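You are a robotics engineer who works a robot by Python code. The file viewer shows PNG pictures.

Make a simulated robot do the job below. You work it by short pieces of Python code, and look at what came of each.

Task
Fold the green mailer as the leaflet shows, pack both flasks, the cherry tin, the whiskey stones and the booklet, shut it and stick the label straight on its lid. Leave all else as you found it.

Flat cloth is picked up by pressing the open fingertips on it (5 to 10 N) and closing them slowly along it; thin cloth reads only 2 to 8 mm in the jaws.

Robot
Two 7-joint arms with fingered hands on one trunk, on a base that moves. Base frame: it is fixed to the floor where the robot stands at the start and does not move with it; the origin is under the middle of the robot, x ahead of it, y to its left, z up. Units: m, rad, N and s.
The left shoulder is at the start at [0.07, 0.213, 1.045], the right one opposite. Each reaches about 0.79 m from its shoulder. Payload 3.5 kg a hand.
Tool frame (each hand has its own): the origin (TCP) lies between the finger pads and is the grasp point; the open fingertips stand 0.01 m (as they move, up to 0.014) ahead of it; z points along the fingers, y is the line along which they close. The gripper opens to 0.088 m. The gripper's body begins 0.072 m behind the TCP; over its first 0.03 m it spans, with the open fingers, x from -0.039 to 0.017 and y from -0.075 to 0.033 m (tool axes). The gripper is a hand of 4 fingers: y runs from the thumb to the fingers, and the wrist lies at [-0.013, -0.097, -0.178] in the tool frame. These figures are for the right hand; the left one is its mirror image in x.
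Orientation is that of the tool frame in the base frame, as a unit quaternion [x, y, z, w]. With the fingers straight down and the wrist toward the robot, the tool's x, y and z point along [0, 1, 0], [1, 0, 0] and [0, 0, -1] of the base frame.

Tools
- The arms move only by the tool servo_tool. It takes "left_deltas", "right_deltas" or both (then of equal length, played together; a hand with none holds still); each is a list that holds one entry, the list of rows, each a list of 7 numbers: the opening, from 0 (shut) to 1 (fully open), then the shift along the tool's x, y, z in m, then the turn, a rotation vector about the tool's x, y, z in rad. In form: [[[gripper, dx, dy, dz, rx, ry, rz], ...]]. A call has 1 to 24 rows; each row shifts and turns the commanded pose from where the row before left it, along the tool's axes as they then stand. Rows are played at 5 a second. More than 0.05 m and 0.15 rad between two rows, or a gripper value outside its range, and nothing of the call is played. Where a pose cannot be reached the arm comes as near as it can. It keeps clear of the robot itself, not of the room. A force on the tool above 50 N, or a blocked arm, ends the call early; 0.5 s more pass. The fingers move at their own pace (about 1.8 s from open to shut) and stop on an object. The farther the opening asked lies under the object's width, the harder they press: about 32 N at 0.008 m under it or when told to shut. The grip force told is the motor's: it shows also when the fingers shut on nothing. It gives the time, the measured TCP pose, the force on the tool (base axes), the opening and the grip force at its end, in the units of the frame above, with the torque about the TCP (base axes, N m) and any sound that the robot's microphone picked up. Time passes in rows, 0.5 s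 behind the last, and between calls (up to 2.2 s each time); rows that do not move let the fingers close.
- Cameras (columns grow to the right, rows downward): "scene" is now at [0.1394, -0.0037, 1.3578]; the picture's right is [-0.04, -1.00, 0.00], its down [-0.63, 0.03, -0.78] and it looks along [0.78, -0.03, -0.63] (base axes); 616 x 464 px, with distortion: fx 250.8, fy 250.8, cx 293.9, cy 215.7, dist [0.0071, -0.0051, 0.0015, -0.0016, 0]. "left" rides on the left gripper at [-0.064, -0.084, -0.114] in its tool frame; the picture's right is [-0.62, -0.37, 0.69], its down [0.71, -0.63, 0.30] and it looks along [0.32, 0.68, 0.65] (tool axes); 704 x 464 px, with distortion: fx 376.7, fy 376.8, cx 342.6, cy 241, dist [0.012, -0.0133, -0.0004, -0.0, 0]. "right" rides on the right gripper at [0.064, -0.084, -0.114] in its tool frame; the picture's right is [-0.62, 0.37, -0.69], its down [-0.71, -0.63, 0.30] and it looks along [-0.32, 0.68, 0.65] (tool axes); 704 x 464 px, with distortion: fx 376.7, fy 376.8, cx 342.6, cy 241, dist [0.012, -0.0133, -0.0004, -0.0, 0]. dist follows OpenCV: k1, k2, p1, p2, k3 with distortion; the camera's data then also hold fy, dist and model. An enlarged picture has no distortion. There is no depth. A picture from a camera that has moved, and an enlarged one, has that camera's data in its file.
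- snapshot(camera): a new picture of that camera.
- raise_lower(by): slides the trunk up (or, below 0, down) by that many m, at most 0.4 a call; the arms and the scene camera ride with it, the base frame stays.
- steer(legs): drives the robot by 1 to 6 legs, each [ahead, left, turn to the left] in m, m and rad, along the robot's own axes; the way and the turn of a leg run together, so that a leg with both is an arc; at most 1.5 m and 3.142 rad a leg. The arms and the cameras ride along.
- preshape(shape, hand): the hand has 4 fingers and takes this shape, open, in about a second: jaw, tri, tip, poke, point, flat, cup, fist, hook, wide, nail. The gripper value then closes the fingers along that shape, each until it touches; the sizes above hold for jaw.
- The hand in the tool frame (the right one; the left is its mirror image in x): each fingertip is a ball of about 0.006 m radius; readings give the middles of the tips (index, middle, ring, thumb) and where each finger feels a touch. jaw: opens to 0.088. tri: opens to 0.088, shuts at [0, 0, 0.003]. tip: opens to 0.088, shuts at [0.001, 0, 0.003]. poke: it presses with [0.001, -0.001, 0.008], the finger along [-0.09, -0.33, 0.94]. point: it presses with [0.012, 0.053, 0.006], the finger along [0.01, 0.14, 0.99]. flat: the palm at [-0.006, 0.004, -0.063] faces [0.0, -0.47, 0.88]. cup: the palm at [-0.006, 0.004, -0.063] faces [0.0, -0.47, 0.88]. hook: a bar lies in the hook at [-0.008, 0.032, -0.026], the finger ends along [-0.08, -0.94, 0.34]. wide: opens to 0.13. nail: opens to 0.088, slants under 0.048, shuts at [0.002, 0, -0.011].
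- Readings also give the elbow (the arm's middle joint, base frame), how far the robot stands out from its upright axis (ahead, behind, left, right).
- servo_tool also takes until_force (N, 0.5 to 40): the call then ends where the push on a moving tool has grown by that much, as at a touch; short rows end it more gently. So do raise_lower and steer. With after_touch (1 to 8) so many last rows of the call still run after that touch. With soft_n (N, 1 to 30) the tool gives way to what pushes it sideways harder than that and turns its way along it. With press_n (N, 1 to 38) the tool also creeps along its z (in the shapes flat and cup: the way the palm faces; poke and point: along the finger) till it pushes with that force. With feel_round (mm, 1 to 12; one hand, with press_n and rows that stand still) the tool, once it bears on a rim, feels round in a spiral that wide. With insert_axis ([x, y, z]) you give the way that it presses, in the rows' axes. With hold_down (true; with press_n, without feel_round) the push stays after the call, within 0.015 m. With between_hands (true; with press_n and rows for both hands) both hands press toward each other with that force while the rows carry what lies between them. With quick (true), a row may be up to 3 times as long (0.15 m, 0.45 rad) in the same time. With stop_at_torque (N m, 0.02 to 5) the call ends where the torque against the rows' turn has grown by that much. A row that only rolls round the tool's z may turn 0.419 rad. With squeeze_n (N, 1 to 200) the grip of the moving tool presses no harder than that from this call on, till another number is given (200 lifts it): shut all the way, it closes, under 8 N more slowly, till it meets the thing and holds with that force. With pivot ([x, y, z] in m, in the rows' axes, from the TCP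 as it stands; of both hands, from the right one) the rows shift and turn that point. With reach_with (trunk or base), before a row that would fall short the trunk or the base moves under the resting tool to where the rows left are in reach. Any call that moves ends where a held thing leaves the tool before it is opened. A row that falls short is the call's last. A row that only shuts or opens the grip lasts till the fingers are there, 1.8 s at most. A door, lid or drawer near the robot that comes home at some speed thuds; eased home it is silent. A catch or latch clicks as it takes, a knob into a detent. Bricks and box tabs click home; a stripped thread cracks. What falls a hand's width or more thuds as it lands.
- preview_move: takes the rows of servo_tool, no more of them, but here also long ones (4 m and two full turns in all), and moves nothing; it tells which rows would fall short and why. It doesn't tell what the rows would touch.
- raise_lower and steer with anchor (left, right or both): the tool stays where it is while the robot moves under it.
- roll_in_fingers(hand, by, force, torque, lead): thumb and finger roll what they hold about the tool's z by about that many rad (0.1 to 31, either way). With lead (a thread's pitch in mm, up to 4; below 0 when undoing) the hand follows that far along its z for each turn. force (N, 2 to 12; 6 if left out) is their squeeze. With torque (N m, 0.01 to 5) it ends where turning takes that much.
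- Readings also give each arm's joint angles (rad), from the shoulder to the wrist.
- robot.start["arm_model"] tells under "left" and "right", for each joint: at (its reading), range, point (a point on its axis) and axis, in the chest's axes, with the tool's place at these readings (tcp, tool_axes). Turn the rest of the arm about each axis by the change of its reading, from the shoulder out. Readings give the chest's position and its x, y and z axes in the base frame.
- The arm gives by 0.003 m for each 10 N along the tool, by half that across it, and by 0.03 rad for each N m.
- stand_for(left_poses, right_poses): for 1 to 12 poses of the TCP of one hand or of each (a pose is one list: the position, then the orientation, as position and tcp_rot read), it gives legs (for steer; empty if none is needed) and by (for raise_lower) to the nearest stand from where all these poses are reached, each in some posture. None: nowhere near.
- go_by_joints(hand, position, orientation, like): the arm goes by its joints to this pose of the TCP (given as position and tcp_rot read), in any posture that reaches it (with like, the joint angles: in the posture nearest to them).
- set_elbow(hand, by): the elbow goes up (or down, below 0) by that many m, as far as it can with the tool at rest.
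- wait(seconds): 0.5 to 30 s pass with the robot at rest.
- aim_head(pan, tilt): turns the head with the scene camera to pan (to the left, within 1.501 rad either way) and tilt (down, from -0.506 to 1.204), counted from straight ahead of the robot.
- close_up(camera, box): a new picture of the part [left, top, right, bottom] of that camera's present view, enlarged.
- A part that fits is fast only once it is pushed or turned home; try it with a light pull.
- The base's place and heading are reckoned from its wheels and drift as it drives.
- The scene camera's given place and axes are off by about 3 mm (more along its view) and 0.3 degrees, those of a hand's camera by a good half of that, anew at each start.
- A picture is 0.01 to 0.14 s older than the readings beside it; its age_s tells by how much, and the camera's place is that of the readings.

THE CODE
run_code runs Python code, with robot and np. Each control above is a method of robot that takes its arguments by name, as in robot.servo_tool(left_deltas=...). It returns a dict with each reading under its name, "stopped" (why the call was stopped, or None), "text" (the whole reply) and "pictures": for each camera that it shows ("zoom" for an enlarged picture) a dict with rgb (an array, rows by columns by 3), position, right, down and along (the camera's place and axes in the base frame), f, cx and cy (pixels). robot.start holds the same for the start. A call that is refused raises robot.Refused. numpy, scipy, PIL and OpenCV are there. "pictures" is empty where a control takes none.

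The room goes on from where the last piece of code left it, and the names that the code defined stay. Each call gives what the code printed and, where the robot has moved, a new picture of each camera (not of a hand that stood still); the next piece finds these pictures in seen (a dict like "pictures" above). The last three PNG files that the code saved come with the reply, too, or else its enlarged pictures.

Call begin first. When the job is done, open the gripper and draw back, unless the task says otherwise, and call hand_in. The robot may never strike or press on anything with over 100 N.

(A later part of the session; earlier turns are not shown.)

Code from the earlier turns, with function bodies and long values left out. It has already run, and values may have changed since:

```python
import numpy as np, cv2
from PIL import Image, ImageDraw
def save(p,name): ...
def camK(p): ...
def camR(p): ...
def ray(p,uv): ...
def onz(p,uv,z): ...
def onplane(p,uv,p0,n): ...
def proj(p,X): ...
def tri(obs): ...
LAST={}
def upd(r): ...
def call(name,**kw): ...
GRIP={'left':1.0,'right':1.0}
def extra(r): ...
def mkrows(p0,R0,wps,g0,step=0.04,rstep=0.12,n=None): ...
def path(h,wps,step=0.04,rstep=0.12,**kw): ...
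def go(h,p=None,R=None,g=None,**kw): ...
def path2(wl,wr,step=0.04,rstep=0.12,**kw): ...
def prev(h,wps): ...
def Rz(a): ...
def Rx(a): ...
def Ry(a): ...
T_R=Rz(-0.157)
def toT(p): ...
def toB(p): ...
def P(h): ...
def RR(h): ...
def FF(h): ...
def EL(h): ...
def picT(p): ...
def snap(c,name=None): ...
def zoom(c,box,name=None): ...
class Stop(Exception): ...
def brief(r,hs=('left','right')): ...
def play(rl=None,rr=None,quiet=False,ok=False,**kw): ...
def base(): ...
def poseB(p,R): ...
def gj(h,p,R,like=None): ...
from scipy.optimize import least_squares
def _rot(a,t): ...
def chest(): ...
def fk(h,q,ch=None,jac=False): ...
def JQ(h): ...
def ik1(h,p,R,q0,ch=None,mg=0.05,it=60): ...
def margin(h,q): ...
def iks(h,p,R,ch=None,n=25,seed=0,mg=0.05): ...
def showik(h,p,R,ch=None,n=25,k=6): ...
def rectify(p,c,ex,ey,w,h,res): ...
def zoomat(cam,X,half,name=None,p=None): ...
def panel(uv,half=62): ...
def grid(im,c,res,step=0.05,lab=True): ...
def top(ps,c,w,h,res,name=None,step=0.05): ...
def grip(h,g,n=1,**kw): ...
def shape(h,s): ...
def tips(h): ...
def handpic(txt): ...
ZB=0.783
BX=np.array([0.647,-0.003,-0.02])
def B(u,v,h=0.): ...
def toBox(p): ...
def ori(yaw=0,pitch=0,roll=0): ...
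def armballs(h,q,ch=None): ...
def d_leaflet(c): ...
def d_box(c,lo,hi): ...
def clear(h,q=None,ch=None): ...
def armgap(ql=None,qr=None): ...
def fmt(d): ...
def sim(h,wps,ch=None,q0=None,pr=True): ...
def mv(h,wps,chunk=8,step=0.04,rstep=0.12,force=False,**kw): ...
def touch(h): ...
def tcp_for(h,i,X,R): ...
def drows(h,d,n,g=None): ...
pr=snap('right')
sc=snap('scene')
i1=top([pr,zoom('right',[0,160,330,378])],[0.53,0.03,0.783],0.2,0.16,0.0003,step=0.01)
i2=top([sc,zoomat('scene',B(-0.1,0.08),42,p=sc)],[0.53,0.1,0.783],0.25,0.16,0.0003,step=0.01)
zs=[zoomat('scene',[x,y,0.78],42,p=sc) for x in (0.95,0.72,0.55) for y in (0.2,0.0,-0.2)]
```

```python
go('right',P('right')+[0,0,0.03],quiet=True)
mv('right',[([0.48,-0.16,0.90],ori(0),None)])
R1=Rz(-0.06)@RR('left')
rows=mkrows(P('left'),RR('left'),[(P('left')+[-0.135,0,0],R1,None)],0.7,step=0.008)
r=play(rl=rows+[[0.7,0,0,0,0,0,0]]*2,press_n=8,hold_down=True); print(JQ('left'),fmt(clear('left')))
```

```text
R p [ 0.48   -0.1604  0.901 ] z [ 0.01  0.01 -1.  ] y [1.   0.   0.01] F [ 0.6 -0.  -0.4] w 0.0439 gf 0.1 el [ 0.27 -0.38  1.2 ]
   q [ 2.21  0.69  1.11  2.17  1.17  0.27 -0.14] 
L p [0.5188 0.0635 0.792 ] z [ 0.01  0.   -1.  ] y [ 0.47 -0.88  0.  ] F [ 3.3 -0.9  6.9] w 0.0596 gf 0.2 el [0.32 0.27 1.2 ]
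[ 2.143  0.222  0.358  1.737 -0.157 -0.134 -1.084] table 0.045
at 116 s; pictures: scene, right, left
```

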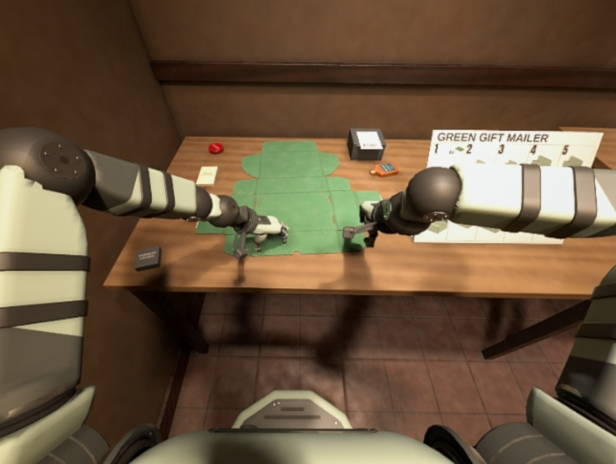

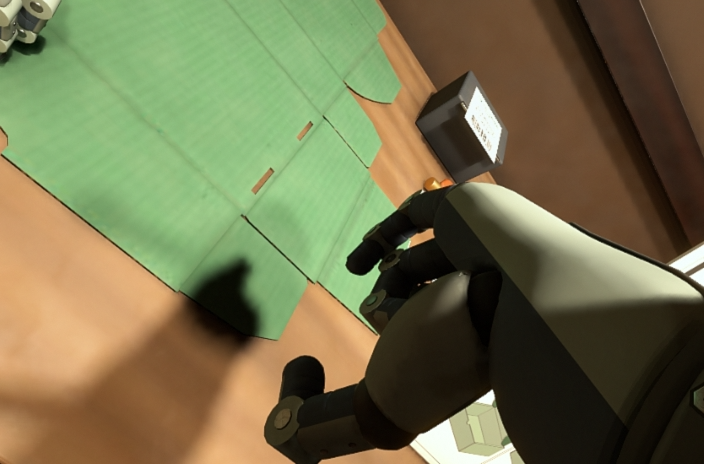

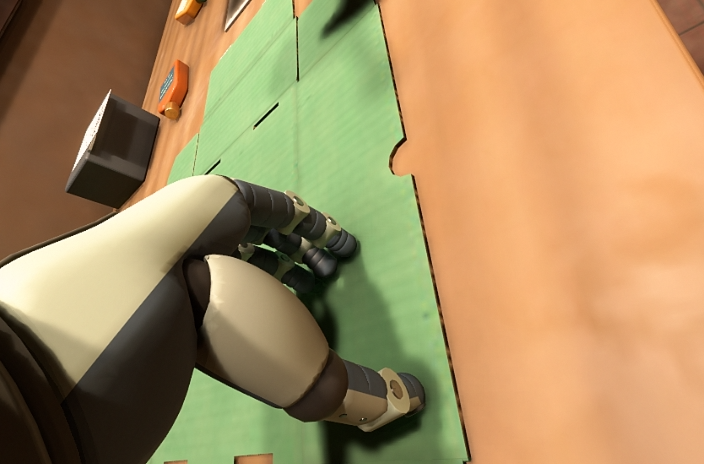

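```python
BX[:]=[0.658,0.002,0.045]
go('left',P('left')+[0,0,0.05],quiet=True)
shape('left','flat'); print(LAST['left_fingertips'])
R1=ori(-0.6,-0.1)
mv('left',[(tcp_for('left',1,B(0.02,0.0,0.02),R1),R1,None)])
go('left',P('left')+[0,0,-0.01],quiet=True)
r=grip('left',1.0,n=6,press_n=6); print(tips('left'),touch('left'))
rows=mkrows(P('left'),RR('left'),[(P('left')+[-0.03,0,0],None,None)],1.0,step=0.005)
r=play(rl=rows+[[1.0,0,0,0,0,0,0]]*2,press_n=6,hold_down=True); print(tips('left'),touch('left'))
```

```text
[[-0.0087, 0.0787, -0.0195], [0.0092, 0.085, -0.0119], [0.0275, 0.0773, -0.0138], [-0.0408, 0.0433, -0.0378]]
L p [0.6009 0.0397 0.7974] z [-0.09  0.05 -0.99] y [ 0.85 -0.52 -0.1 ] F [ 0.5 -0.1 -0.3] w 0.0 gf 0.0 el [0.34 0.2  1.18]
   q [ 2.05  0.    0.45  1.38  0.18 -0.2  -0.52] table 0.048
L p [0.5962 0.0443 0.7763] z [-0.08  0.05 -1.  ] y [ 0.85 -0.52 -0.09] F [-0.5  0.1  3.5] w 0.0 gf 0.0 el [0.35 0.21 1.16]
[[ 0.661  -0.0078  0.7891]
 [ 0.6793  0.0035  0.7868]
 [ 0.6813  0.0231  0.7888]
 [ 0.6221 -0.0114  0.8112]] [None, [0.0086, 0.0917, -0.0149], None, None]
L p [0.5653 0.045  0.778 ] z [-0.07  0.04 -1.  ] y [ 0.85 -0.52 -0.09] F [ 1.7 -0.   5.3] w 0.0 gf 0.1 el [0.34 0.21 1.18]
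[[ 0.6301 -0.0068  0.7913]
 [ 0.6482  0.005   0.7866]
 [ 0.6503  0.0241  0.791 ]
 [ 0.5911 -0.0104  0.8133]] [None, [0.0088, 0.0902, -0.0133], None, None]
at 124 s; pictures: scene, left
```

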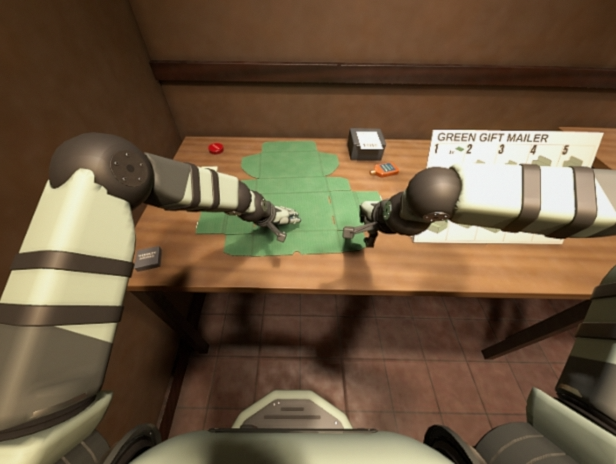

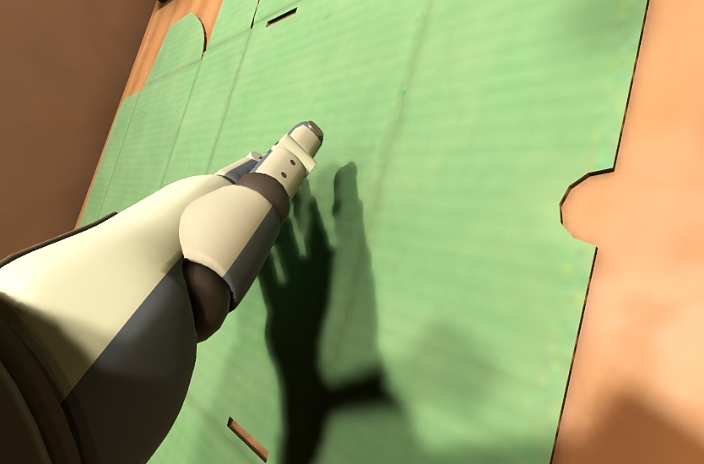

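```python
go('left',P('left')+[0,0,0.06],quiet=True)
shape('left','poke'); shape('right','poke')
RL=ori(-0.045,0.2); RRt=ori(-0.3,0.2)
wl=[(tcp_for('left',0,B(0.10,0.245,0.035),RL),RL,None)]
wr=[([0.55,-0.2,0.9],ori(-0.3,0.1),None),(tcp_for('right',0,B(0.10,-0.235,0.035),RRt),RRt,None)]
sim('left',wl); sim('right',wr)
mv('left',wl,chunk=4); mv('right',wr,chunk=3)
print(tips('left')[0],tips('right')[0])
```

```text
left sim err 0.000 mg 0.49 table 0.075 q [ 1.85  0.24  0.34  0.9   0.16 -0.11 -0.4 ] el [0.35 0.28 1.11]
right sim err 0.000 mg 0.26 leaf 0.078 table 0.075 q [ 1.65  0.17  0.92  0.56  0.66  0.05 -0.69] el [ 0.36 -0.24  1.07]
L p [0.7483 0.2539 0.8206] z [ 0.2  -0.   -0.98] y [ 0.98 -0.    0.2 ] F [ 0.1 -0.4  0.4] w 0.0 gf 0.0 el [0.36 0.28 1.12]
   q [ 1.85  0.23  0.32  0.91  0.14 -0.11 -0.39] table 0.077
R p [ 0.7629 -0.2304  0.8214] z [ 0.19 -0.05 -0.98] y [ 0.95 -0.25  0.19] F [-0.8  0.1 -0.1] w 0.0 gf 0.0 el [ 0.36 -0.24  1.08]
   q [ 1.67  0.17  0.87  0.59  0.66  0.03 -0.64] leaf 0.078 table 0.076
[0.7486 0.2521 0.8182] [ 0.7639 -0.2285  0.8195]
at 135 s; pictures: scene, right, left
```

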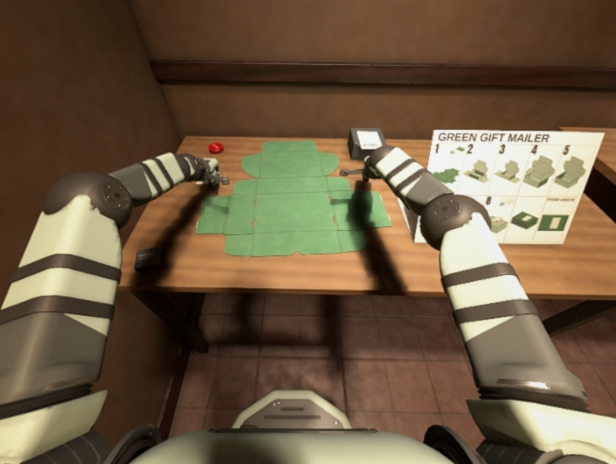

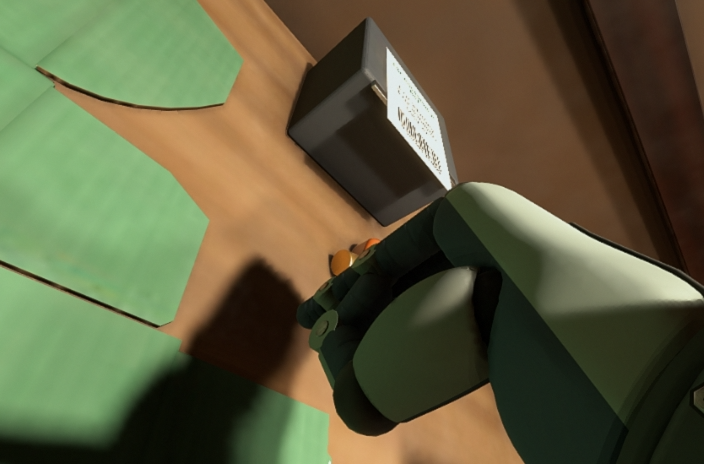

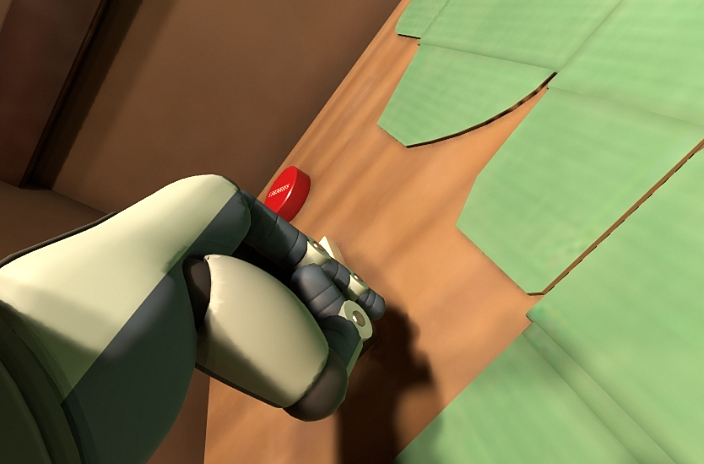

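```python
for h in('left','right'):
    go(h,P(h)+[0,0,-0.024],quiet=True)
    go(h,P(h)+[0,0,-0.02],step=0.002,until_force=2,quiet=True); print(tips(h)[0],touch(h))
zl=P('left')[2]; zr=P('right')[2]
dl=np.array([0.681-tips('left')[0][0],0,0]); dr=np.array([0.681-0.008-tips('right')[0][0],0,0])
path2([(P('left')+dl,None,None)],[(P('right')+dr,None,None)],step=0.005)
print(tips('left')[0],touch('left'),tips('right')[0],touch('right'))
```

```text
L p [0.7491 0.2544 0.7861] z [ 0.2  -0.   -0.98] y [ 0.98 -0.    0.2 ] F [-0.1  0.2 -0.6] w 0.0 gf 0.1 el [0.36 0.27 1.09]
  !! stopped in row 7 (left hand): the force on the tool changed by as much as was asked; the commanded pose now lies on the row's line, as far along as the tool got []
[0.7489 0.2529 0.7842] None
R p [ 0.7623 -0.2297  0.7875] z [ 0.19 -0.05 -0.98] y [ 0.95 -0.25  0.19] F [-0.9 -1.1  0.7] w 0.0 gf 0.1 el [ 0.37 -0.23  1.05]
  !! stopped in row 7 (right hand): the force on the tool changed by as much as was asked; the commanded pose now lies on the row's line, as far along as the tool got []
[ 0.7633 -0.2278  0.7856] [[0.0041, 0.0029, 0.0089], None, None, None]
L p [0.6776 0.2531 0.7883] z [ 0.2  -0.   -0.98] y [ 0.98 -0.    0.2 ] F [-0.1 -0.1  0.1] w 0.0 gf 0.0 el [0.34 0.3  1.15]
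R p [ 0.6731 -0.2298  0.7888] z [ 0.19 -0.05 -0.98] y [ 0.95 -0.25  0.19] F [0.6 0.6 1. ] w 0.0 gf 0.1 el [ 0.34 -0.32  1.11]
[0.6792 0.2516 0.7855] [[-0.0044, 0.003, 0.0079], None, None, None] [ 0.673  -0.2273  0.786 ] [[0.0018, -0.0043, 0.0056], None, None, None]
at 145 s; pictures: scene, right, left
```

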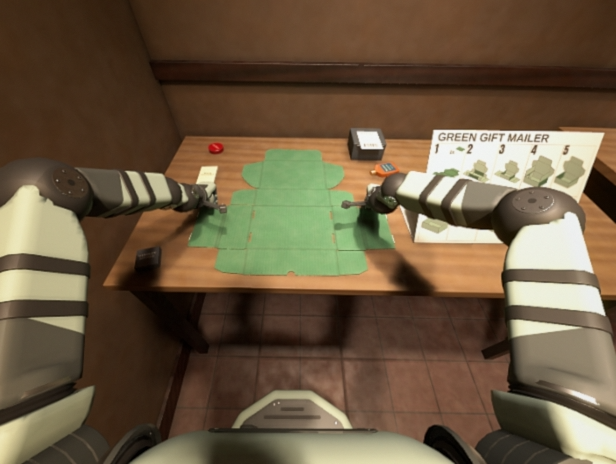

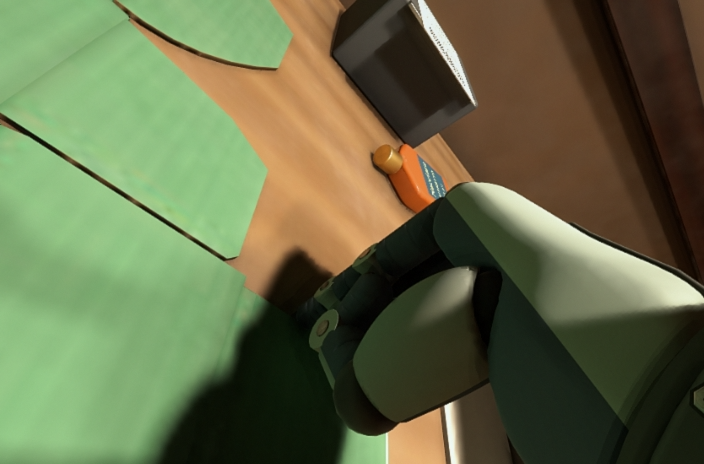

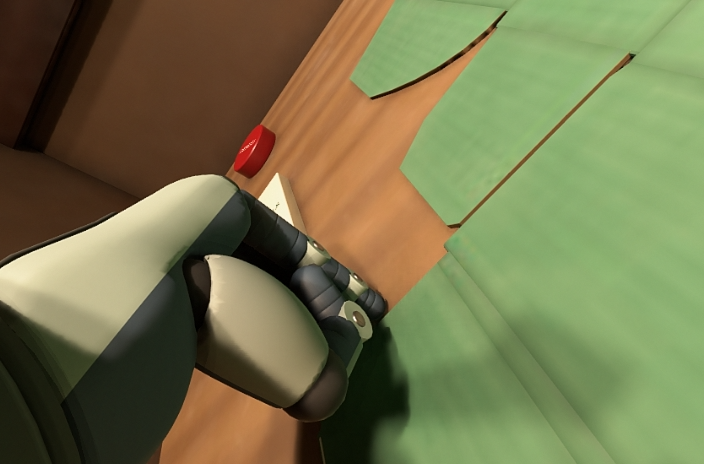

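```python
for i in range(2):
    path2([([P('left')[0]-0.07,P('left')[1],0.7878],None,None)],[([P('right')[0]-0.07,P('right')[1],0.7882],None,None)],step=0.007)
    print(fmt(clear('left')),fmt(clear('right')))
path2([(P('left')+[0.005,0,0],None,None),(P('left')+[0.005,0,0.09],None,None)],[(P('right')+[0.005,0,0],None,None),(P('right')+[0.005,0,0.09],None,None)])
r=call('steer',legs=[[-0.10,0,0]]); r=call('raise_lower',by=0.06); print(base()); brief(r)
call('aim_head',pan=0,tilt=0.9)
sc=snap('scene')
zs=[zoomat('scene',[x,y,0.78],42,p=sc) for x in (0.75,0.52,0.36) for y in (0.2,0.0,-0.2)]
top([sc]+zs,[0.57,0,0.783],0.66,0.6,0.0006,'b.png');
```

```text
L p [0.6098 0.2512 0.7882] z [ 0.2  -0.   -0.98] y [ 0.98 -0.01  0.2 ] F [1.4 0.1 4.6] w 0.0 gf 0.0 el [0.31 0.33 1.18]
R p [ 0.6039 -0.2297  0.7875] z [ 0.19 -0.05 -0.98] y [ 0.95 -0.25  0.19] F [ 0.1 -0.2  0.9] w 0.0 gf 0.3 el [ 0.32 -0.36  1.13]
table 0.044 leaf 0.064 table 0.044
L p [0.5379 0.2547 0.7881] z [ 0.2  -0.   -0.98] y [ 0.98 -0.01  0.2 ] F [ 0.8 -0.4  1.2] w 0.0 gf 0.1 el [0.29 0.35 1.2 ]
R p [ 0.5328 -0.2288  0.7884] z [ 0.19 -0.05 -0.98] y [ 0.95 -0.25  0.19] F [-0.5 -0.3 -1.1] w 0.0 gf 0.1 el [ 0.3  -0.38  1.13]
table 0.043 leaf 0.069 table 0.043
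L p [0.5445 0.2535 0.8785] z [ 0.2  -0.   -0.98] y [ 0.98 -0.01  0.2 ] F [ 0.6 -0.1 -0.2] w 0.0 gf 0.1 el [0.24 0.34 1.27]
R p [ 0.5378 -0.228   0.8766] z [ 0.19 -0.05 -0.98] y [ 0.95 -0.25  0.19] F [ 0.4  0.1 -0.6] w 0.0 gf 0.1 el [ 0.28 -0.38  1.18]
[-0.098   0.0022  0.    ]
L p [0.4441 0.2503 0.9383] z [ 0.2  -0.   -0.98] y [ 0.98 -0.01  0.2 ] F [-0.6  0.4  0.1] w 0.0 gf 0.0 el [0.14 0.34 1.32]
R p [ 0.4395 -0.2307  0.9355] z [ 0.18 -0.05 -0.98] y [ 0.95 -0.25  0.19] F [ 0.   0.6 -0.3] w 0.0 gf 0.1 el [ 0.18 -0.39  1.24]
at 156 s; pictures: scene, right, left, b.png
```

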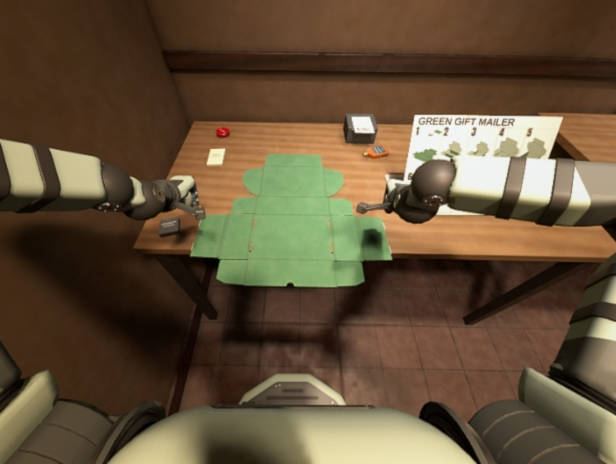

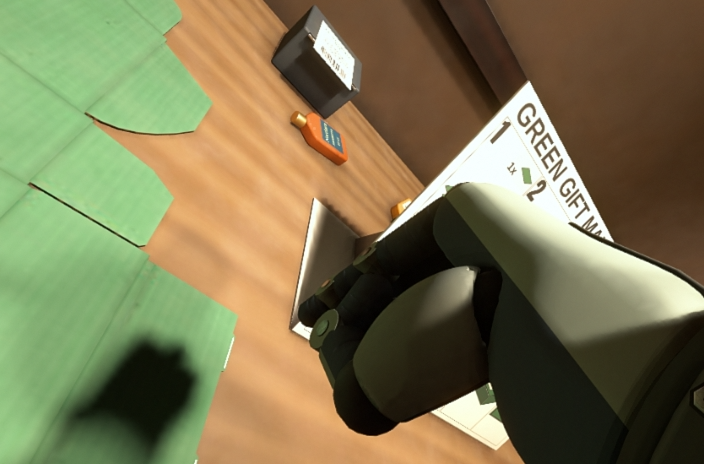

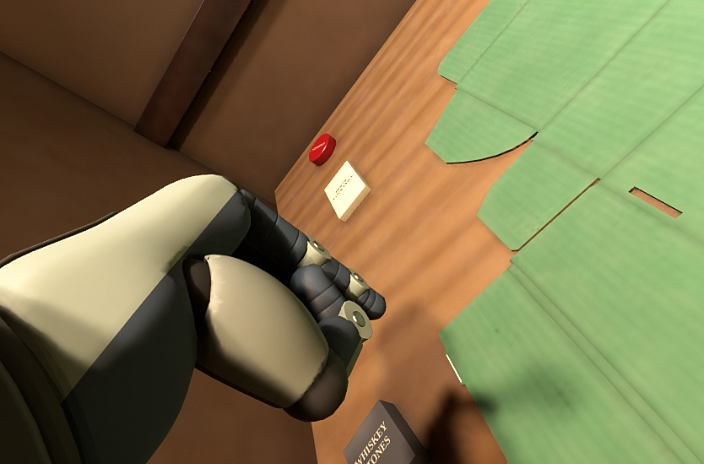

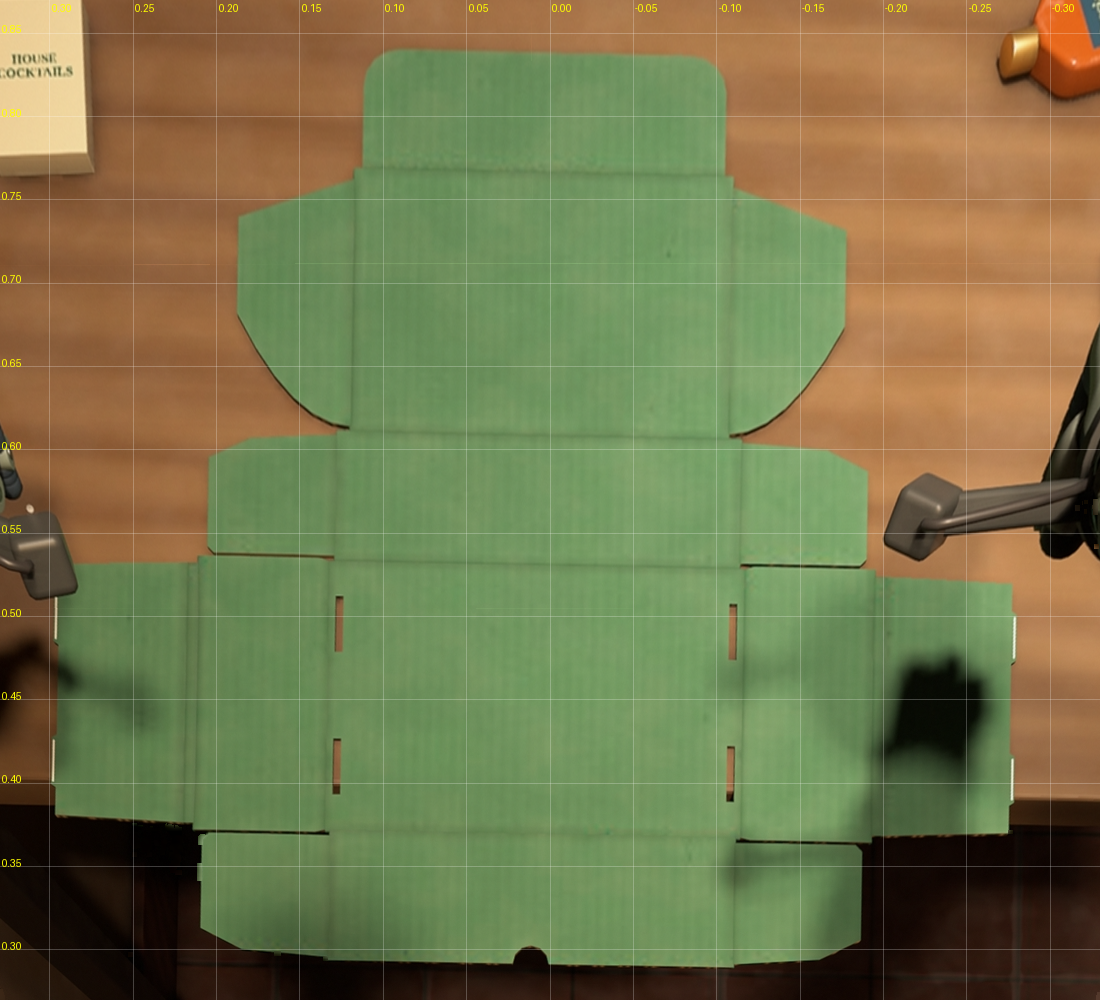

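```python
BX[:]=[0.450,0.009,-0.02]
lib10=r'''
def tcp_for(h,i,X,R): return np.array(X)-R@np.array(LAST[h+'_fingertips'][i])
def touch(h): return LAST.get(h+'_touch') if (h+'_touch:') in LAST['text'] else None
def drows(h,d,n,g=None): return [[GRIP[h] if g is None else g]+list(RR(h).T@np.array(d)/n)+[0,0,0]]*n
def MF(h): return T_R.T@np.array(LAST[h+'_mean force'])
def pin(h,X,R,f=8,i=0,up=0.03):
    mv(h,[(tcp_for(h,i,np.array(X)+[0,0,up],R),R,None)])
    go(h,tcp_for(h,i,np.array(X)+[0,0,0.009],R),quiet=True,step=0.01)
    grip(h,GRIP[h],n=6,press_n=f,hold_down=True); print('  tip',toBox(tips(h)[i]))
'''
open('lib10.py','w').write(lib10); exec(lib10)
RL=ori(-0.8,0.25)
pin('left',B(0.0,0.05,0),RL,10)
shape('right','nail'); grip('right',0.5,quiet=True)
def fw(th,r,v=-0.05,off=0.008):
    t=np.radians(th); return B(-0.0805-r*np.cos(t)-off*np.sin(t), v, -0.001+r*np.sin(t)-off*np.cos(t))
R1=ori(0.25,0.4)
w=[(tcp_for('right',3,fw(0,0.095)+[0,0,0.06],R1),R1,None),(tcp_for('right',3,fw(0,0.095,off=0.010),R1),R1,None)]
sim('right',w); print(prev('right',w))
```

```text
L p [0.4535 0.0605 0.8146] z [ 0.17 -0.18 -0.97] y [ 0.66 -0.71  0.25] F [-0.2 -0.8 -0.2] w 0.0 gf 0.0 el [0.25 0.29 1.2 ]
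   q [ 1.96  0.27  0.32  1.71 -0.36  0.22 -1.04] table 0.069
L p [0.4534 0.0609 0.791 ] z [ 0.17 -0.19 -0.97] y [ 0.66 -0.71  0.26] F [-1.  -0.6 10.1] w 0.0 gf 0.1 el [0.25 0.28 1.18]
  tip [0.0007 0.0502 0.0056]
right sim err 0.016 mg 0.02 table 0.063 q [ 1.72 -0.38  0.53  2.12  1.45  1.16  1.13] el [ 0.24 -0.09  1.14]
right hand would fall short: row 1, 2 (row 1: the arm would meet the robot's body; short by 0.03 m and 0.052 rad; another posture of the arm reaches the last pose; with reach_with the robot looks for a place from which the rows are in reach)
right fingertips at the last pose, as now bent (base frame): [[0.663, -0.256, 0.791], [0.624, -0.268, 0.807], [0.619, -0.281, 0.812], [0.612, -0.259, 0.77]]
at 164 s; pictures: scene, right, left
```

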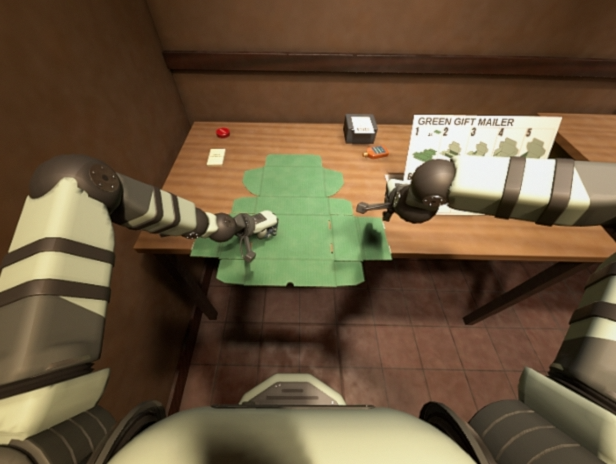

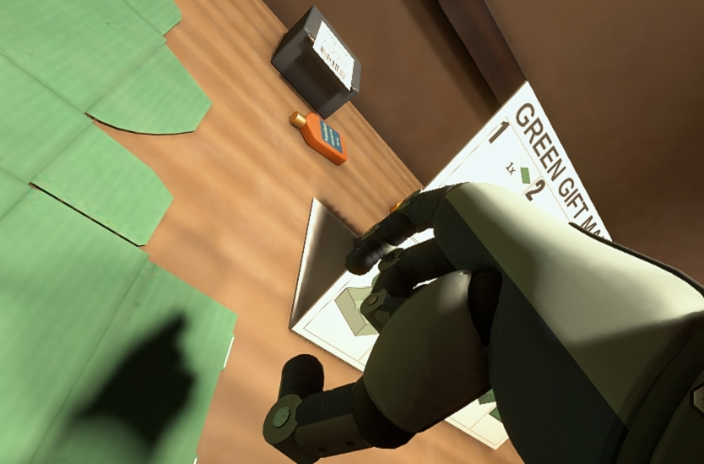

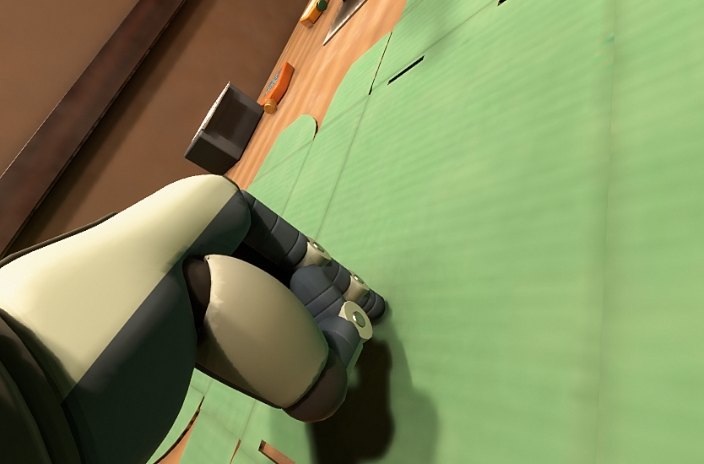

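```python
r=call('steer',legs=[[-0.09,0,0]],anchor='left'); brief(r); print(base())
grip('left',GRIP['left'],n=4,press_n=10,hold_down=True)
R1=ori(0.35,0.4)
w=[(tcp_for('right',3,fw(0,0.095)+[0,0,0.06],R1),R1,None),(tcp_for('right',3,fw(0,0.095,off=0.010),R1),R1,None)]
sim('right',w); mv('right',w); print(toBox(tips('right')[[0,3]]),armgap())
```

```text
L p [0.4559 0.0621 0.7906] z [ 0.17 -0.19 -0.97] y [ 0.66 -0.71  0.26] F [-0.8 -0.1 10.5] w 0.0 gf 0.0 el [0.17 0.26 1.14]
R p [ 0.3497 -0.231   0.9373] z [ 0.18 -0.05 -0.98] y [ 0.95 -0.25  0.19] F [-0.4  0.1  0.5] w 0.043 gf 0.1 el [ 0.09 -0.39  1.24]
[-0.1922  0.0047 -0.002 ]
L p [0.4561 0.062  0.7906] z [ 0.17 -0.19 -0.97] y [ 0.66 -0.71  0.26] F [ 0.   0.  10.9] w 0.0 gf 0.0 el [0.17 0.26 1.14]
right sim err 0.000 mg 0.34 table 0.074 q [ 1.74  0.2   0.53  1.98 -0.09  1.12 -0.77] el [ 0.17 -0.26  1.14]
R p [ 0.3028 -0.0275  0.7716] z [ 0.37  0.12 -0.92] y [0.87 0.3  0.39] F [-0.5 -0.7  1.2] w 0.043 gf 0.1 el [ 0.17 -0.25  1.15]
   q [ 1.73  0.18  0.52  1.96 -0.1   1.13 -0.76] table 0.072
[[-0.1262 -0.0307  0.0091]
 [-0.1747 -0.0492 -0.0117]] 0.0977601536385653
at 170 s; pictures: scene, right, left
```

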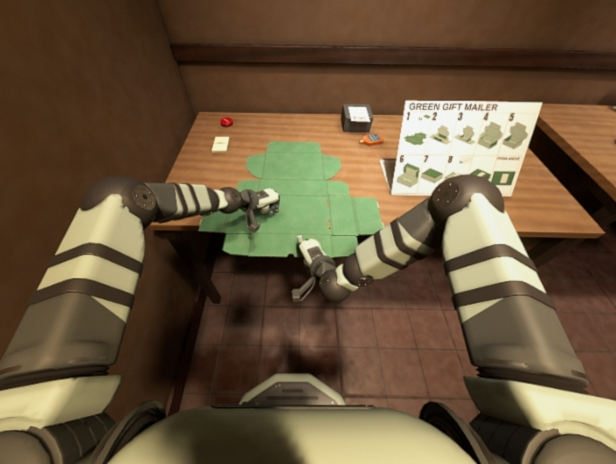

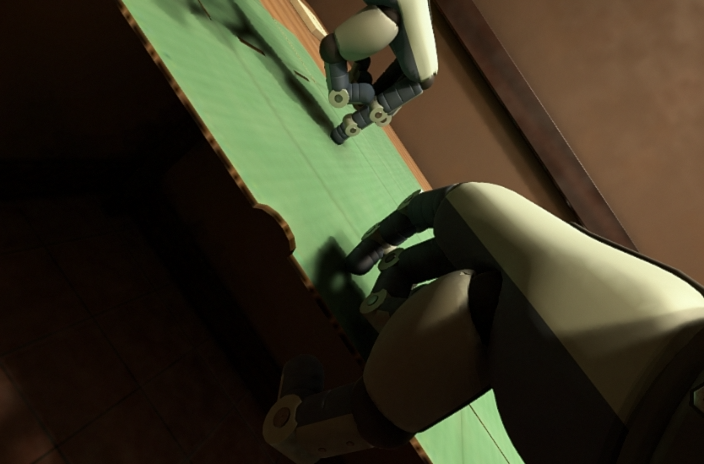

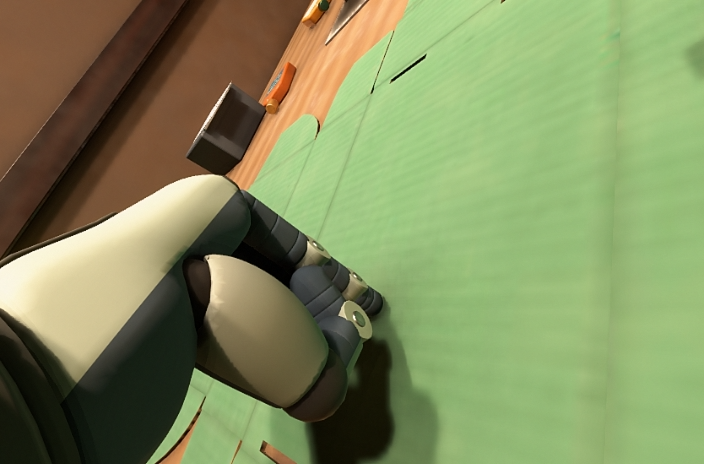

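```python
r=call('wait',seconds=1); F0=MF('right'); print('bias',F0)
th_off=np.array(LAST['right_fingertips'][3])
def tw(th,r,R,**k): return (fw(th,r,**k)-R@th_off,R,None)
path('right',[tw(0,0.072,R1,off=0.010)],step=0.006,quiet=True)
for ths in [[(5,.072),(10,.072)],[(20,.071),(30,.070)],[(40,.068),(50,.066),(60,.065)]]:
    path('right',[tw(t,r,R1) for t,r in ths],step=0.006,quiet=True); r=call('wait',seconds=0.8)
    print(ths[-1],toBox(tips('right')[3]),(MF('right')-F0).round(2),touch('right'),MF('left').round(1))
```

```text
bias [-0.0313  0.1975 -0.11  ]
(10, 0.072) [-0.1546 -0.0507  0.0002] [ 0.76 -0.26 -2.09] [None, None, None, [0.0001, -0.026, -0.0165]] [-1.1 -0.2 10.7]
(30, 0.07) [-0.1462 -0.0514  0.0273] [-2.54 -1.6  -3.05] [None, None, None, [-0.0013, -0.0252, -0.0145]] [ 0.8 -0.1 10.1]
(60, 0.065) [-0.1213 -0.0515  0.0512] [-3.79 -0.68 -2.32] [None, None, None, [-0.0008, -0.0241, -0.0133]] [ 3.  -1.3  8.8]
at 179 s; pictures: scene, right
```

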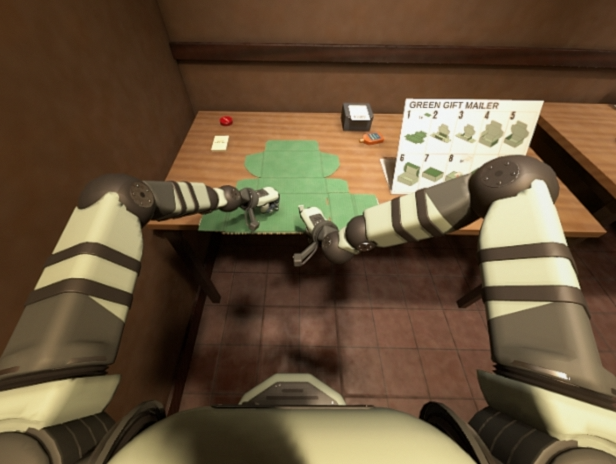

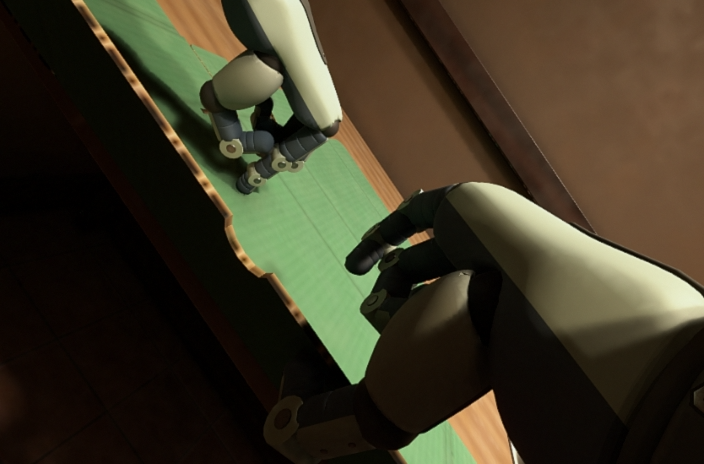

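```python
sc=snap('scene')
zs=[zoomat('scene',[x,y,0.78],42,p=sc) for x in (0.75,0.5) for y in (0.2,0.0,-0.2)]
top([sc]+zs,[0.60,0,0.783],0.66,0.56,0.0007,'b.png'); zoom('scene',[190,130,390,280],'a.png'); snap('left','c.png');
```

```text
at 179 s; pictures: b.png, a.png, c.png
```

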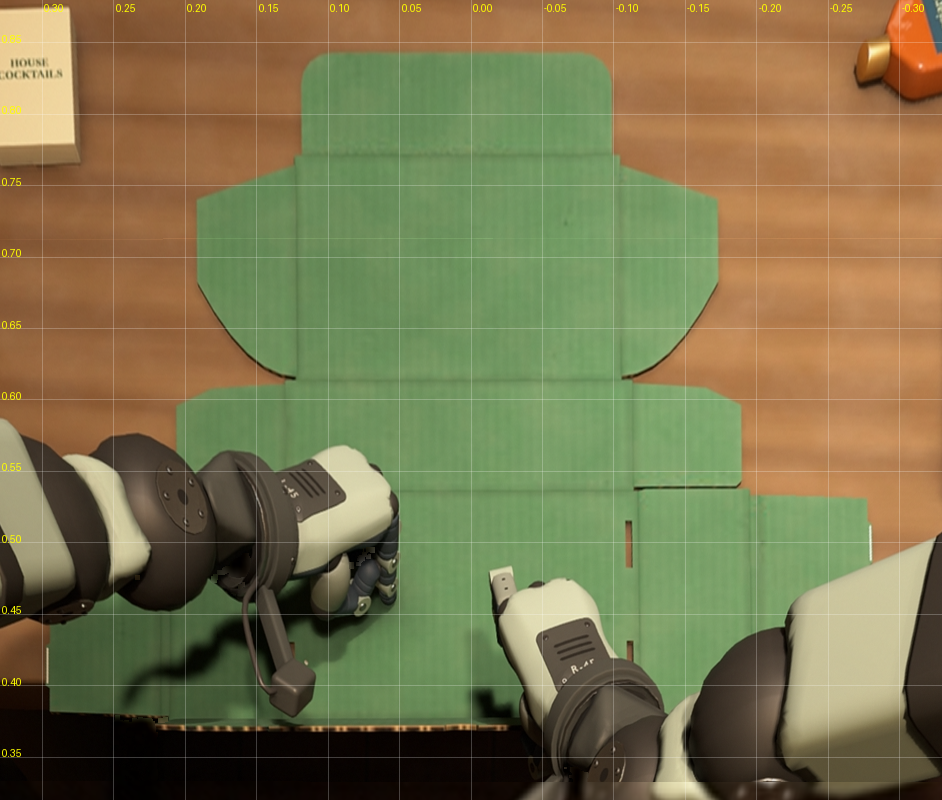

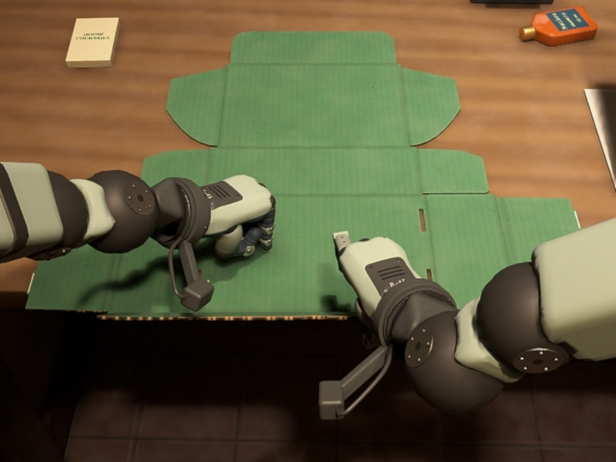

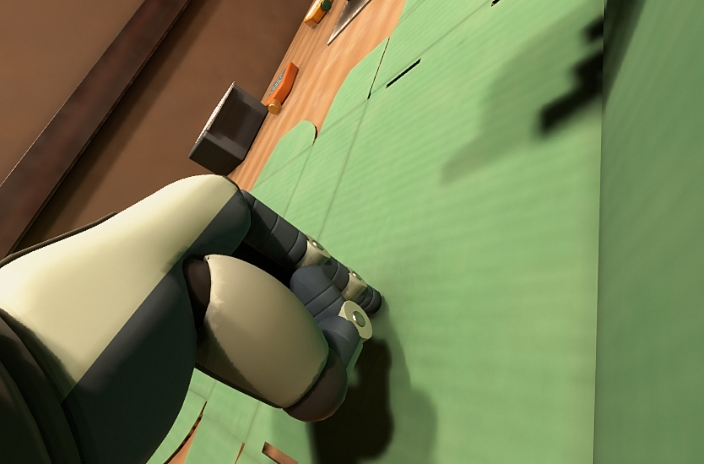

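```python
BX[:]=[0.456,0.012,0.0]
for ths in [[(50,.066)],[(42,.068)],[(34,.069)],[(25,.07)]]:
    path('right',[tw(t,r,R1) for t,r in ths],step=0.006,quiet=True); r=call('wait',seconds=0.8)
    print(ths[-1],toBox(tips('right')[3]),(MF('right')-F0).round(2),touch('right'),MF('left').round(1))
    if touch('right') is None: break
sc=snap('scene'); z=zoomat('scene',B(-0.1,0.1,0.03),42,'a.png',p=sc); pr=snap('right'); z2=zoom('right',[100,100,360,300],'b.png')
```

```text
(50, 0.066) [-0.131  -0.0518  0.0446] [-2.75 -0.48 -0.55] [None, None, None, [-0.0018, -0.0242, -0.013]] [ 2.4 -1.2  9.6]
(42, 0.068) [-0.1378 -0.0502  0.0381] [-0.9  -0.87 -0.92] [None, None, None, [0.0008, -0.0247, -0.0142]] [-0.1  0.7 10. ]
(34, 0.069) [-0.1433 -0.0511  0.0291] [-0.56 -0.23  0.02] [None, None, None, [-0.0015, -0.0243, -0.0156]] [-1.1  1.  10.8]
(25, 0.07) [-0.1479 -0.0506  0.0224] [-0.28 -0.01  0.01] None [-1.5  0.9 10.5]
at 186 s; pictures: scene, right, a.png, b.png
```

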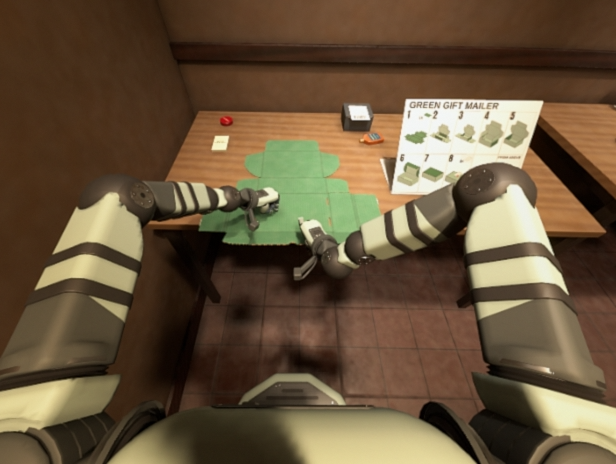

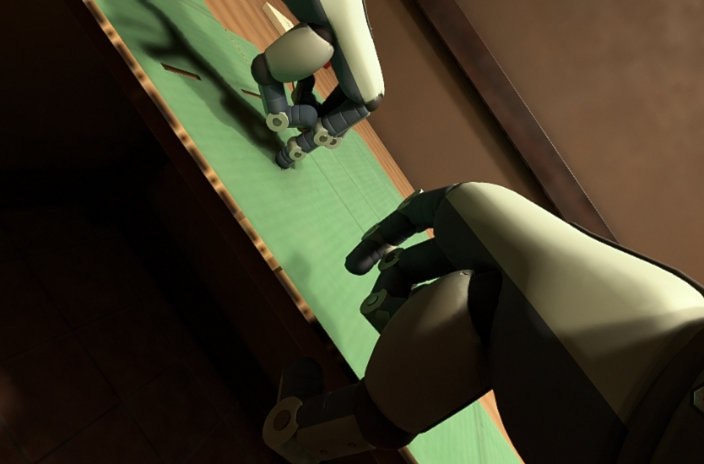

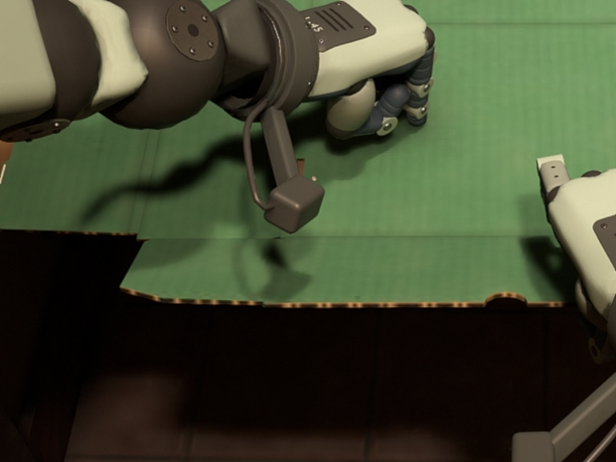

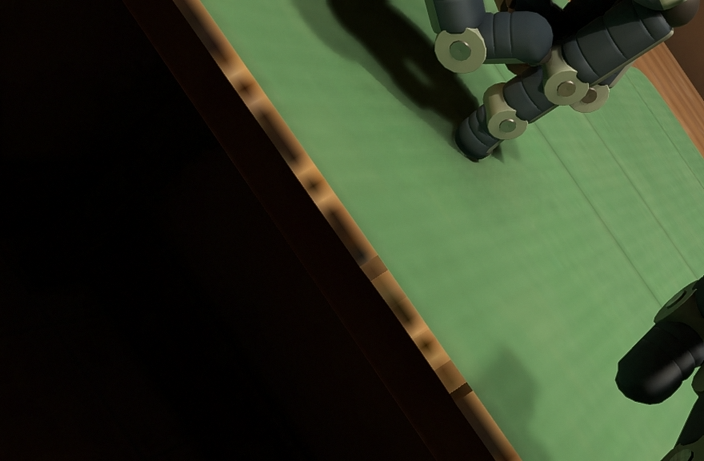

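```python
lib11=r'''
def Hm(R=np.eye(3),t=(0,0,0)): M=np.eye(4); M[:3,:3]=R; M[:3,3]=t; return M
ANG=dict(f=0,b=0,lid=0,tuck=0,efl=0,efr=0,ebl=0,ebr=0,sl=0,sr=0,rl=0,rr=0,il=0,ir=0,dl=0,dr=0)
EAR=[(0,0.002),(0.072,0.002),(0.076,0.006),(0.076,0.060),(0.052,0.072),(0,0.076)]
DUST=[(0,0.002),(0.014,0.006),(0.028,0.015),(0.043,0.030),(0.057,0.048),(0.069,0.068),(0.069,0.126),(0,0.150)]
def child(M,o,az,ang):
    # child frame: x outward from hinge, y along hinge, z inner face normal
    return M@Hm(Rz(az),(o[0],o[1],0))@Hm(Ry(-np.radians(ang)))
def panels(A=None,bx=None,M0=None):
    A=ANG if A is None else A; bx=BX if bx is None else bx
    M=Hm(Rz(bx[2]),(bx[0],bx[1],ZB-0.0015)) if M0 is None else M0; F={}; rect=lambda L,w:[(0,-w),(L,-w),(L,w),(0,w)]
    F['base']=(M,[(-.0805,-.125),(.0805,-.125),(.0805,.125),(-.0805,.125)])
    F['f']=(child(M,(-.0805,0),np.pi,A['f']),rect(.0785,.122)); F['b']=(child(M,(.0805,0),0,A['b']),rect(.078,.122))
    F['lid']=(child(F['b'][0],(.078,0),0,A['lid']),rect(.157,.114))
    F['tuck']=(child(F['lid'][0],(.157,0),0,A['tuck']),[(0,-.108),(.054,-.108),(.067,-.103),(.072,-.09),(.072,.09),(.067,.103),(.054,.108),(0,.108)])
    for s,n in((1,'l'),(-1,'r')):
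        F['eb'+n]=(child(F['b'][0],(0,s*.122),s*np.pi/2,A['eb'+n]),[(a,-s*b) for a,b in EAR])
        F['ef'+n]=(child(F['f'][0],(0,-s*.122),-s*np.pi/2,A['ef'+n]),[(a,s*b) for a,b in EAR])
        F['d'+n]=(child(F['lid'][0],(0,s*.114),s*np.pi/2,A['d'+n]),[(a,-s*b) for a,b in DUST])
        F['s'+n]=(child(M,(0,s*.125),s*np.pi/2,A['s'+n]),rect(.077,.082))
        F['r'+n]=(child(F['s'+n][0],(.077,0),0,A['r'+n]),rect(.007,.078))
        F['i'+n]=(child(F['r'+n][0],(.007,0),0,A['i'+n]),[(0,-.078),(.076,-.076),(.076,.076),(0,.078)])
    return F
def ppt(name,x,y,z=0,F=None):
    F=panels() if F is None else F; return (F[name][0]@np.array([x,y,z,1.]))[:3]
def overlay(p,name=None,F=None,scale=1,only=None):
    F=panels() if F is None else F
    im=Image.fromarray(p['rgb']); im=im.resize((int(im.width*scale),int(im.height*scale)),Image.BICUBIC); d=ImageDraw.Draw(im,'RGBA')
    for k,(M,poly) in F.items():
        if only and k not in only: continue
        X=np.array([(M@np.array([a,b,0,1.]))[:3] for a,b in poly+poly[:1]])
        X=np.vstack([np.linspace(X[i],X[i+1],6) for i in range(len(X)-1)])
        c=(X-p['position'])@camR(p); ok=(c[:,2]>0.02)&(np.hypot(c[:,0],c[:,1])<1.8*c[:,2])
        uv=(proj(p,X)+0.5)*scale-0.5
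        for i in range(len(X)-1):
            if ok[i] and ok[i+1]: d.line([tuple(uv[i]),tuple(uv[i+1])],fill=(255,40,255,170),width=1)
    if name: im.save(name)
    return np.array(im)
def look(name='a.png',half=70,c=None,scale=1.6,ov=True):
    z=zoomat('scene',B(0.02,0,0.05) if c is None else c,half)
    if ov: overlay(z,name,scale=scale)
    else: Image.fromarray(z['rgb']).resize((int(616*scale),int(462*scale)),Image.BICUBIC).save(name)
    return z
def fit(obs,free,pr=True):
    """obs: (pic,uv,panel,(x,y[,z])); free: names of ANG or x,y,yaw"""
    ix={'x':0,'y':1,'yaw':2}
    def unpack(v):
        A=dict(ANG); bx=BX.copy()
        for n,a in zip(free,v):
            if n in ix: bx[ix[n]]=a/(1000 if n!='yaw' else 100)
            else: A[n]=a
        return A,bx
    def res(v):
        F=panels(*unpack(v)); out=[]
        for p,uv,n,xy in obs:
            o,d=ray(p,uv); X=ppt(n,*xy,F=F)-o; out+=list((X-d*(X@d))*1000)
        return np.array(out)
    v0=[BX[ix[n]]*(1000 if n!='yaw' else 100) if n in ix else ANG[n] for n in free]
    s=least_squares(res,v0); A,bx=unpack(s.x); ANG.update(A); BX[:]=bx
    if pr: print('BX',BX,{n:round(ANG[n],1) for n in free if n in ANG},'res mm',np.linalg.norm(s.fun.reshape(-1,3),axis=1).round(1))
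'''
open('lib11.py','w').write(lib11); exec(lib11)
go('left',P('left')+[0,0,0.015],quiet=True)
RL=ori(-0.8,0.12); pin('left',B(0.028,0.05,0),RL,18,up=0.02)
for ths in [[(40,.068),(50,.066),(60,.065),(70,.065),(80,.066),(90,.067)],[(100,.068),(110,.068),(118,.068)]]:
    path('right',[tw(t,r,R1,v=-0.045) for t,r in ths],step=0.006,quiet=True); r=call('wait',seconds=0.8)
    print(ths[-1],toBox(tips('right')[3]),(MF('right')-F0).round(2),touch('right'),MF('left').round(1),armgap())
ANG['f']=118; z=look()
```

```text
L p [0.4849 0.0654 0.8059] z [ 0.08 -0.09 -0.99] y [ 0.7  -0.71  0.12] F [0.3 0.7 0. ] w 0.0 gf 0.1 el [0.18 0.23 1.14]
   q [ 1.73  0.09  0.36  0.94 -0.23 -0.28 -0.8 ] table 0.060
L p [0.4864 0.0607 0.7908] z [ 0.1  -0.1  -0.99] y [ 0.69 -0.71  0.14] F [-1.6 -1.8 18.4] w 0.0 gf 0.0 el [0.18 0.23 1.12]
  tip [0.0286 0.0482 0.0056]
(90, 0.067) [-0.0885 -0.0452  0.0667] [-3.32 -1.2  -1.45] [None, None, None, [-0.0019, -0.0251, -0.0064]] [-0.2 -0.1 18.3] 0.0750234300850896
(118, 0.068) [-0.0577 -0.044   0.0646] [-3.52  0.61  0.34] [None, None, None, [-0.0011, -0.0256, -0.0042]] [ 1.6 -1.6 17.9] 0.07428929517929689
at 196 s; pictures: scene, right, left, a.png
```

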